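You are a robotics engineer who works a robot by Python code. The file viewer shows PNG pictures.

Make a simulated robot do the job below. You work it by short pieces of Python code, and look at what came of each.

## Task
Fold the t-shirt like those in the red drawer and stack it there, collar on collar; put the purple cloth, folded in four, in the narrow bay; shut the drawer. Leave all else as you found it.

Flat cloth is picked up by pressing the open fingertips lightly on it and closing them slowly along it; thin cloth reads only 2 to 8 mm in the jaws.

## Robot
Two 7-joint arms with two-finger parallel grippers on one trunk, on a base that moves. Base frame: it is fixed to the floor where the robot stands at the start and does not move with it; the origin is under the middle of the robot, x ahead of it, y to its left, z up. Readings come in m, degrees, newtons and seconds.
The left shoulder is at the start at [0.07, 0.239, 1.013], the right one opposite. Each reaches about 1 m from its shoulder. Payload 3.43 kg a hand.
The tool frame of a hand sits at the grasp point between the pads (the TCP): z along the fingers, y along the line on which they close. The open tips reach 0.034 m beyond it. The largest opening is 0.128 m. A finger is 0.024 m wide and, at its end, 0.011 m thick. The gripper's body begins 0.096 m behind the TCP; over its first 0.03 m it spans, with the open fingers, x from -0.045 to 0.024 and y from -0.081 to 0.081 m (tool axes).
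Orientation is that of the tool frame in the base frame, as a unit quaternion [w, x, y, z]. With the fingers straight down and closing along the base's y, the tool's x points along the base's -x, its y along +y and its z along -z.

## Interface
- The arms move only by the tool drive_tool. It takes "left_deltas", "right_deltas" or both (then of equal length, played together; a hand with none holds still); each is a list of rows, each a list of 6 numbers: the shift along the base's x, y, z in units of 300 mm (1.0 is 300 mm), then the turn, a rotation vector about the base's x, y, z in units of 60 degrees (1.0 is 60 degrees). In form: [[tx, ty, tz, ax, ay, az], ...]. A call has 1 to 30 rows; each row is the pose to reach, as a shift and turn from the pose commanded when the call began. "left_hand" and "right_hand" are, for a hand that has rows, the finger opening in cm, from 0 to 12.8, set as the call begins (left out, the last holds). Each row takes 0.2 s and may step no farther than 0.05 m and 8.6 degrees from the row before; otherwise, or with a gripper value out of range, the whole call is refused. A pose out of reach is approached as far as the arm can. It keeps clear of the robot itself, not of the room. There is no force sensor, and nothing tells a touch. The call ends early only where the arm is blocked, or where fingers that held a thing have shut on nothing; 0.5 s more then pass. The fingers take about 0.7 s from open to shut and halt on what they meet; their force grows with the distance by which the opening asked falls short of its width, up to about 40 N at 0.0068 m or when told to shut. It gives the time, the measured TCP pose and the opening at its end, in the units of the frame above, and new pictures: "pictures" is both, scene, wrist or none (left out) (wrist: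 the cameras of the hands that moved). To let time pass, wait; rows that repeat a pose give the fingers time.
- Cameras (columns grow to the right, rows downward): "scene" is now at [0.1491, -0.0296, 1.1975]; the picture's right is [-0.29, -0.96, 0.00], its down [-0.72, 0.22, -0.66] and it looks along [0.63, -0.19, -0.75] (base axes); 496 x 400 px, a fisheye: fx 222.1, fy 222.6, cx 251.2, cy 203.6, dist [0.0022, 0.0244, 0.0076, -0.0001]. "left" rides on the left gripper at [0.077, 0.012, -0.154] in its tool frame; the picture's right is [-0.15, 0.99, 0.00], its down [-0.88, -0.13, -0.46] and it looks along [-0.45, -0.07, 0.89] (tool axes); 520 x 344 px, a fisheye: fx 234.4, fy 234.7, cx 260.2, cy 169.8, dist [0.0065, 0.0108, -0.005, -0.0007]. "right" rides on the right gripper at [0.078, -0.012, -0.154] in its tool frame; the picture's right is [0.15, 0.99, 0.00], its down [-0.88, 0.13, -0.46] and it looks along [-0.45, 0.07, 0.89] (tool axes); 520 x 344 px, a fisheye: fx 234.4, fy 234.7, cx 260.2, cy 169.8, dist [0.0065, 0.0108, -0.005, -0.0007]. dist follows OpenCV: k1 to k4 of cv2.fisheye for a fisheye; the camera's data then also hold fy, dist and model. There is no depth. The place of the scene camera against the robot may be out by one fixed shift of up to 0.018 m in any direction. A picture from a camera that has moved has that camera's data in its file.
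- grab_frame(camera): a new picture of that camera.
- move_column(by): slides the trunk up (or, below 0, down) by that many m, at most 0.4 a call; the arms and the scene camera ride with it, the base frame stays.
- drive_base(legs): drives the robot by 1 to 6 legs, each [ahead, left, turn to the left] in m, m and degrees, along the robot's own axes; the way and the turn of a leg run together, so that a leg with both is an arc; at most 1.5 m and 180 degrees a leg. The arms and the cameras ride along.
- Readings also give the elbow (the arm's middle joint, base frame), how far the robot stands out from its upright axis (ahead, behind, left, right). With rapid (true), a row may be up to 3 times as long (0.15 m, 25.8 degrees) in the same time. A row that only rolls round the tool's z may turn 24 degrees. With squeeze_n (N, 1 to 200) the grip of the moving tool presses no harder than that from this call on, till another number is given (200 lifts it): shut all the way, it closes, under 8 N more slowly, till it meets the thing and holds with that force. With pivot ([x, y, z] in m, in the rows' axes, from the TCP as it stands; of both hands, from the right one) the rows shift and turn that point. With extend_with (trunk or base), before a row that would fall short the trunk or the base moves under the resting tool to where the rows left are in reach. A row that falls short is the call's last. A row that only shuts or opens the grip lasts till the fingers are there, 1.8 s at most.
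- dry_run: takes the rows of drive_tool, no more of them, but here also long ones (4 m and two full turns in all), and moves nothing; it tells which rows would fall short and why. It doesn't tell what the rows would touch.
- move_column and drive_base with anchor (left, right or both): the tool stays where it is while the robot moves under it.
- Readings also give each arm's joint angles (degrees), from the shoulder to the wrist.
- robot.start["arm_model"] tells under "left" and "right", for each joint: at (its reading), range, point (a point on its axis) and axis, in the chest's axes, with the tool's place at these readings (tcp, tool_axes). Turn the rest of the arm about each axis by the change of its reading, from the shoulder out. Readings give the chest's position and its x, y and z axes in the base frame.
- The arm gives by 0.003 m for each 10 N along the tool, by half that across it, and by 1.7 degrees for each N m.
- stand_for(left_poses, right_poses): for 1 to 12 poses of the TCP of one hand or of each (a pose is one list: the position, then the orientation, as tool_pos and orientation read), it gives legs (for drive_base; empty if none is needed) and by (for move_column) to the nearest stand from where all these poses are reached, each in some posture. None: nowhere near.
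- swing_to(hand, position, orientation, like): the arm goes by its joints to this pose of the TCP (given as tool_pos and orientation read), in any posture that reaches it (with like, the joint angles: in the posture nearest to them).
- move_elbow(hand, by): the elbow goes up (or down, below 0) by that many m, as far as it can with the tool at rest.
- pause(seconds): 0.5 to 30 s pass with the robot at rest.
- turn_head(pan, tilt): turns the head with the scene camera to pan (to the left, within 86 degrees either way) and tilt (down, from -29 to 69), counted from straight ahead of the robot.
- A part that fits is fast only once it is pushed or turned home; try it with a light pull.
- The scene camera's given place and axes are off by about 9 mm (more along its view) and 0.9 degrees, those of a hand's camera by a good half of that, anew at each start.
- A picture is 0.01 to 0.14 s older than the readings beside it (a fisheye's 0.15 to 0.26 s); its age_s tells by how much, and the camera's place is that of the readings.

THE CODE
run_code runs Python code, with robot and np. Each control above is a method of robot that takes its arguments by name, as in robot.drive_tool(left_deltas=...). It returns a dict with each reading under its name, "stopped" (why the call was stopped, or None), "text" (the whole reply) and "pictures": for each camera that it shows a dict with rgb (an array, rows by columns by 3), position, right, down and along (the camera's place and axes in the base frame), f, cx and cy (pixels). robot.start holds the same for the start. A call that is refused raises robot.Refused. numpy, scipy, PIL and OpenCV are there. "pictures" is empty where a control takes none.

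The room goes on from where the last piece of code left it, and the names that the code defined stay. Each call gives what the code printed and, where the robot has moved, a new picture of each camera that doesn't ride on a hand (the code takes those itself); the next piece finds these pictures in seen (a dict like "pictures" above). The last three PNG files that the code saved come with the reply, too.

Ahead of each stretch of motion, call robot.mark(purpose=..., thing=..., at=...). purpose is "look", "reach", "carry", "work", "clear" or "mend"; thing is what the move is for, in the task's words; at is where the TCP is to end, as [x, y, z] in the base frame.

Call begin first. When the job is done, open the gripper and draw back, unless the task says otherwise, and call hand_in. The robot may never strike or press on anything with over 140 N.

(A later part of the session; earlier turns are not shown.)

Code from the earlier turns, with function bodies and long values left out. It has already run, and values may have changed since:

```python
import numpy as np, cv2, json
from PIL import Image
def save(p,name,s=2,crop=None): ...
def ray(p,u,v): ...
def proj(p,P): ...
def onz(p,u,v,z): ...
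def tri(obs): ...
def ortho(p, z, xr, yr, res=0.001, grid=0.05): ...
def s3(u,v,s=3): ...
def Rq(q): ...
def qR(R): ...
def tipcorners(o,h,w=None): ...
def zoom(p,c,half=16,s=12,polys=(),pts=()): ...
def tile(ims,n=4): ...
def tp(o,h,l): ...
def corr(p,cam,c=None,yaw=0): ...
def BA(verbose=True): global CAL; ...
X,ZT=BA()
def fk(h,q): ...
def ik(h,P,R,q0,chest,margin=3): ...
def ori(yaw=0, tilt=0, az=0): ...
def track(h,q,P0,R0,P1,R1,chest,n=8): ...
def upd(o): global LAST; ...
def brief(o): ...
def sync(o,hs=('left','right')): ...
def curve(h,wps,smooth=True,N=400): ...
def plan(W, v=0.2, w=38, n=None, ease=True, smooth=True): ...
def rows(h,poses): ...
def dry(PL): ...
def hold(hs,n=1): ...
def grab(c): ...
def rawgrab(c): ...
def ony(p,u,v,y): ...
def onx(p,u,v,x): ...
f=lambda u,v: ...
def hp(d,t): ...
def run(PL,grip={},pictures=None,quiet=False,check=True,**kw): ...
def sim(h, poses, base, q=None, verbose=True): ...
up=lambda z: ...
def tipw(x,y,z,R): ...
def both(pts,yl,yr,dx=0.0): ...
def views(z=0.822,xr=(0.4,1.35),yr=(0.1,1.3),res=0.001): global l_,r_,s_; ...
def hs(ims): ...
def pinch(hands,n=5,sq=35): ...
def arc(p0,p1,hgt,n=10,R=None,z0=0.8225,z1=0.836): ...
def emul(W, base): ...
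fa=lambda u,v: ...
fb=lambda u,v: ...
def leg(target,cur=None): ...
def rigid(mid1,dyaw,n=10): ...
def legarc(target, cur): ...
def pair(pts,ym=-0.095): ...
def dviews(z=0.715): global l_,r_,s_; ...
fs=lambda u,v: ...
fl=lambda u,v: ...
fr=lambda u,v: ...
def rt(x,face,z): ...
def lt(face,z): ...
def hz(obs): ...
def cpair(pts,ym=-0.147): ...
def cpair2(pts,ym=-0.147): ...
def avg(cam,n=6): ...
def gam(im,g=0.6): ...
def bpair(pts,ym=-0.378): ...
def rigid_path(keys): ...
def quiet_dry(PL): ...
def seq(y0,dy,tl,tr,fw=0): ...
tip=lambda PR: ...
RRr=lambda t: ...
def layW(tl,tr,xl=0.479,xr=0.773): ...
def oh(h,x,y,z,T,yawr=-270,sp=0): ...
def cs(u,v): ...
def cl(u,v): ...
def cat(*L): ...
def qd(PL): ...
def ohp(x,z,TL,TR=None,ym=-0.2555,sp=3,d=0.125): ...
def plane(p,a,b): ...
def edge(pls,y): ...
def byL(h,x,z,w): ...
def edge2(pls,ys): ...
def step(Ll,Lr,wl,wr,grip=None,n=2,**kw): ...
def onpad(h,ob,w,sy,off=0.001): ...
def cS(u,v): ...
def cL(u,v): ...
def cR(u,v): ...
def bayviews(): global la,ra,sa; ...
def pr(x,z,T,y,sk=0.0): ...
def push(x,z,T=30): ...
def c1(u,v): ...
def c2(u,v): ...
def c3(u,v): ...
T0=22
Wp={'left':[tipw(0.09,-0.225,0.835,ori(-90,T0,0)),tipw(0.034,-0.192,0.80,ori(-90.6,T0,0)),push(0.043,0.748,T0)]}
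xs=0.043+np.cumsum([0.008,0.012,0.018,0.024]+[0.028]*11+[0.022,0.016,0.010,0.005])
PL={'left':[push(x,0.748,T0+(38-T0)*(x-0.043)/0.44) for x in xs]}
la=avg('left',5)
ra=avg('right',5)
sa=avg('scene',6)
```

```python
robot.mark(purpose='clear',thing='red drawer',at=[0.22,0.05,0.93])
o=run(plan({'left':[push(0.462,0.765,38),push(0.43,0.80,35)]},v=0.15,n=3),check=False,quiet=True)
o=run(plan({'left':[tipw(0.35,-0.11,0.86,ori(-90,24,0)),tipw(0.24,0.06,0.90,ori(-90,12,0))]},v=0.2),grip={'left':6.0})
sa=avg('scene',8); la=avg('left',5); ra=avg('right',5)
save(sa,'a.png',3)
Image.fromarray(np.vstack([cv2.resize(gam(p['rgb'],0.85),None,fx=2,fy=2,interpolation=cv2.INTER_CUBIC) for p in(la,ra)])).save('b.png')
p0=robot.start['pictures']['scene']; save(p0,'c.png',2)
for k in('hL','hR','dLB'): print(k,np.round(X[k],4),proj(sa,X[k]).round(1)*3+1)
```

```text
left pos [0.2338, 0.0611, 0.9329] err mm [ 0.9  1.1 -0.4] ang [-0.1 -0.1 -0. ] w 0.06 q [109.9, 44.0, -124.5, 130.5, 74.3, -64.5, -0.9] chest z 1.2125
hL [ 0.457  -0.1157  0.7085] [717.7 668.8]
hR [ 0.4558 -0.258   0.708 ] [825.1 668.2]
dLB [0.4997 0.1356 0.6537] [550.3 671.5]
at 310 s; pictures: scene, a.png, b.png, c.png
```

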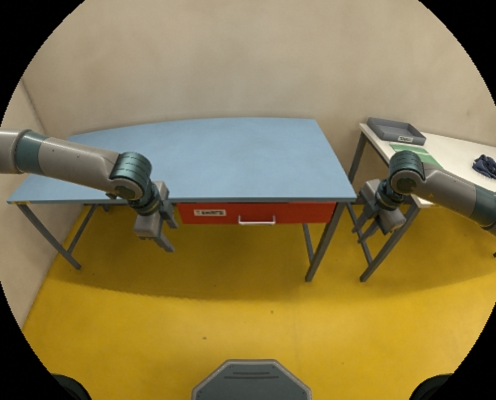

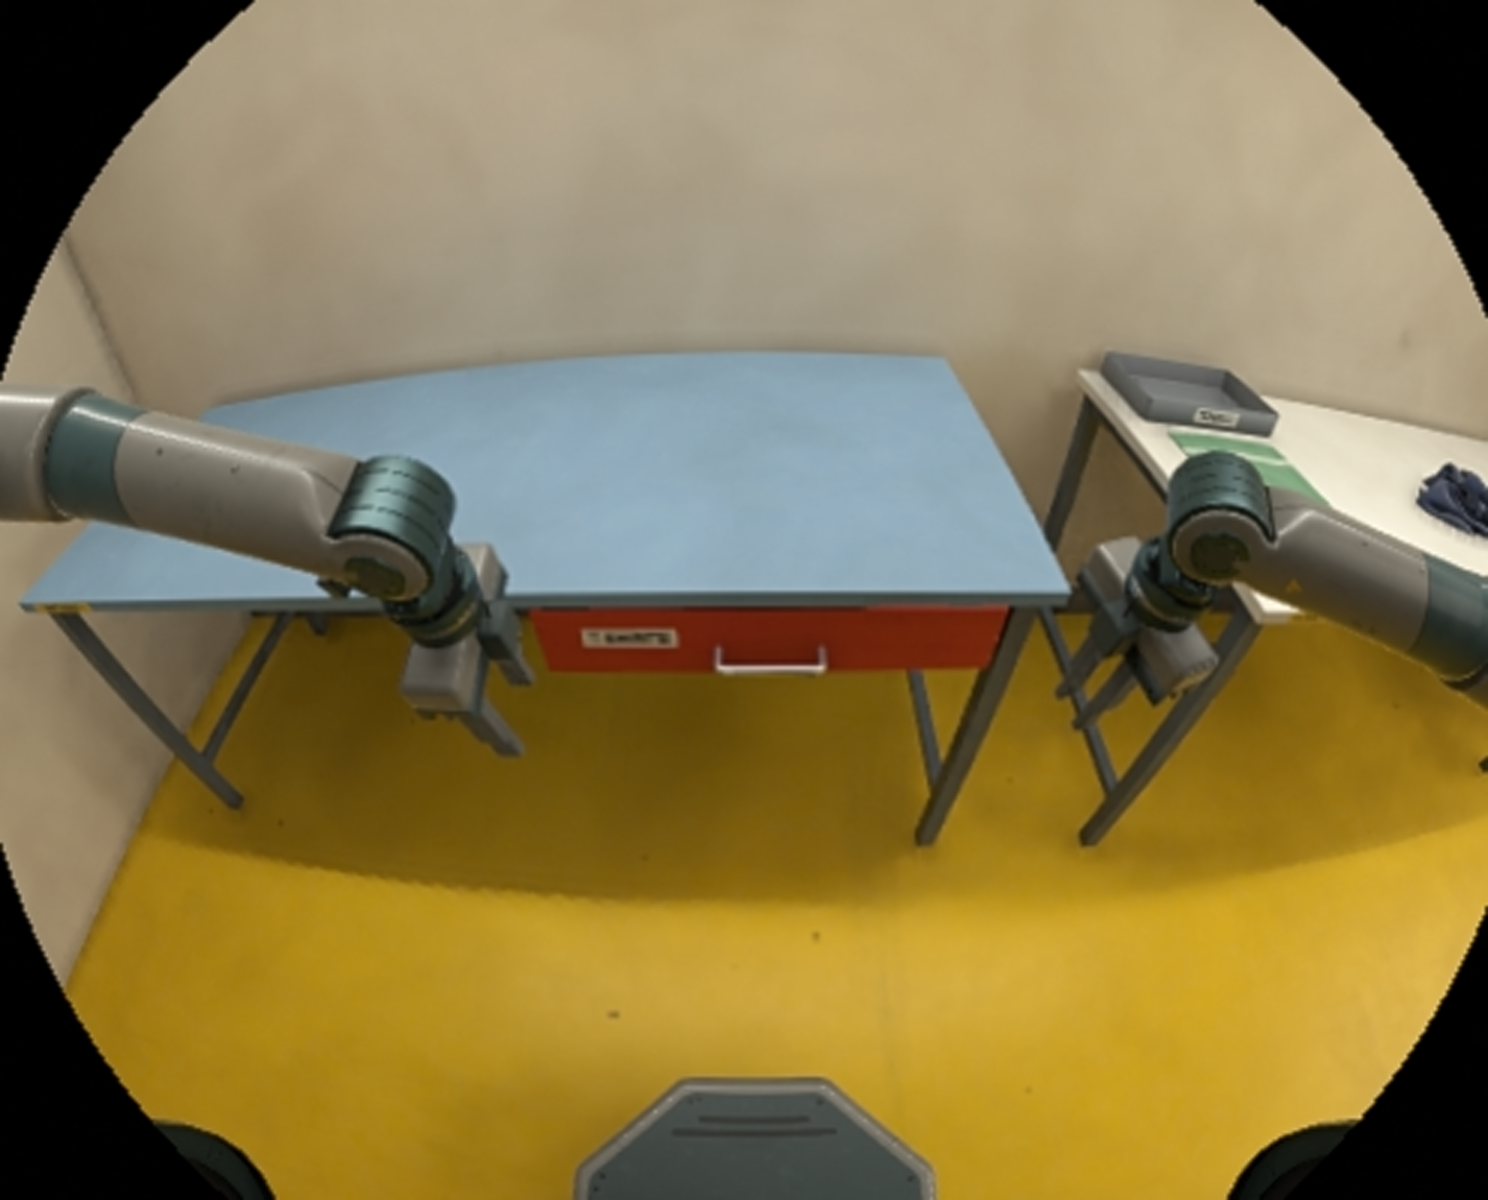

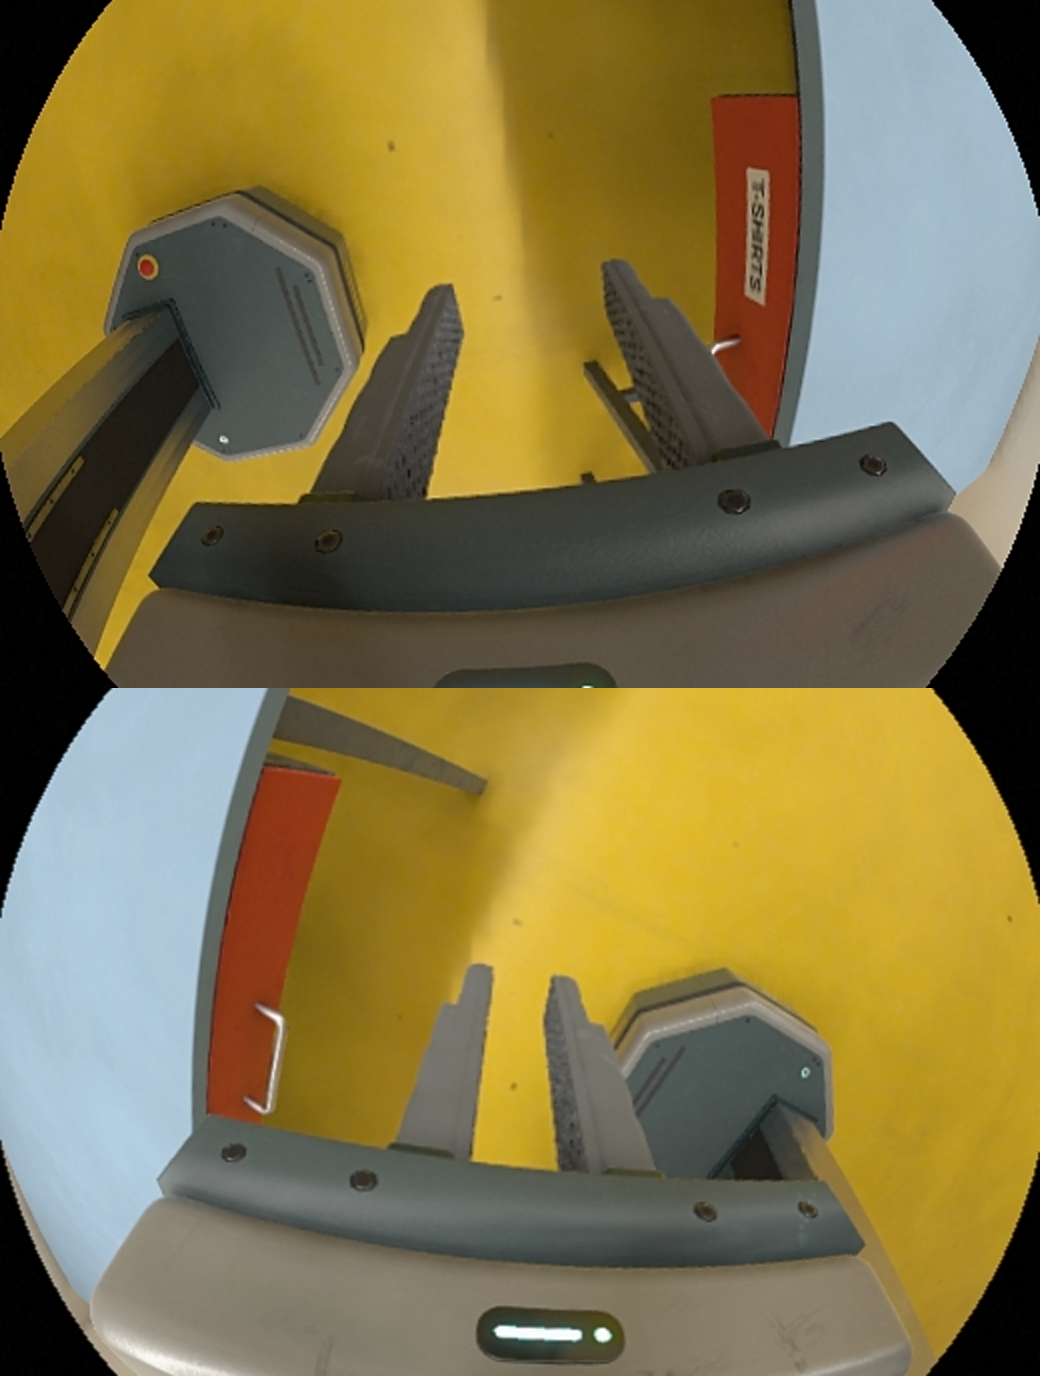

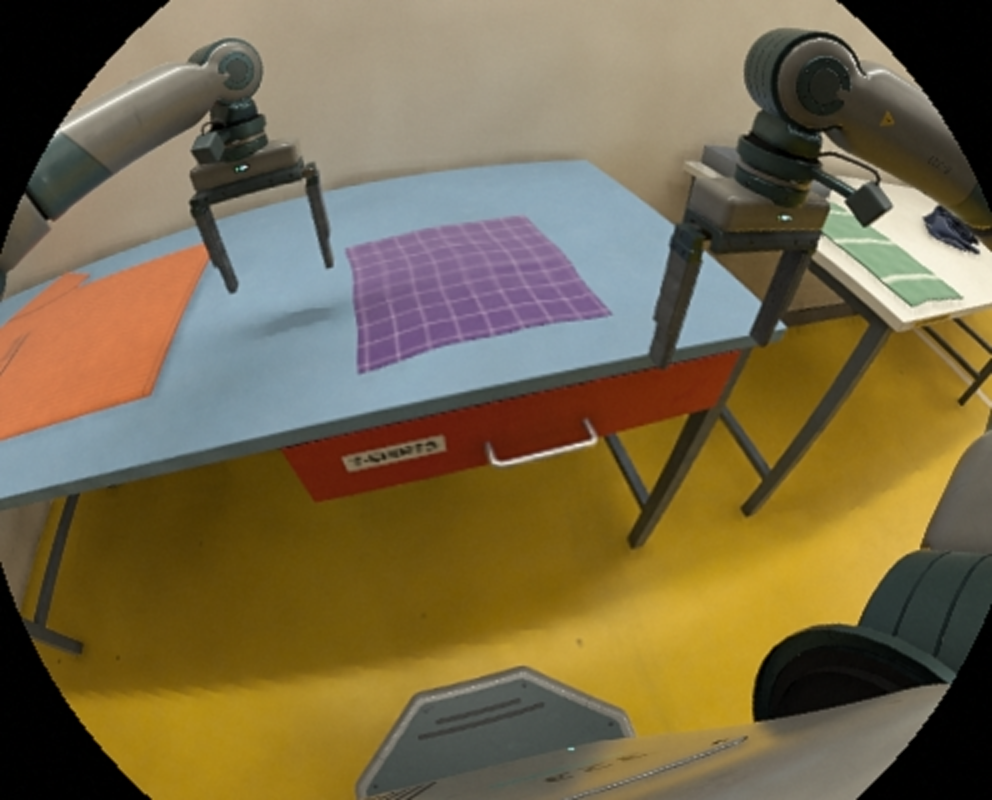

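Request:
hand_in()

```text
Handed in.
```

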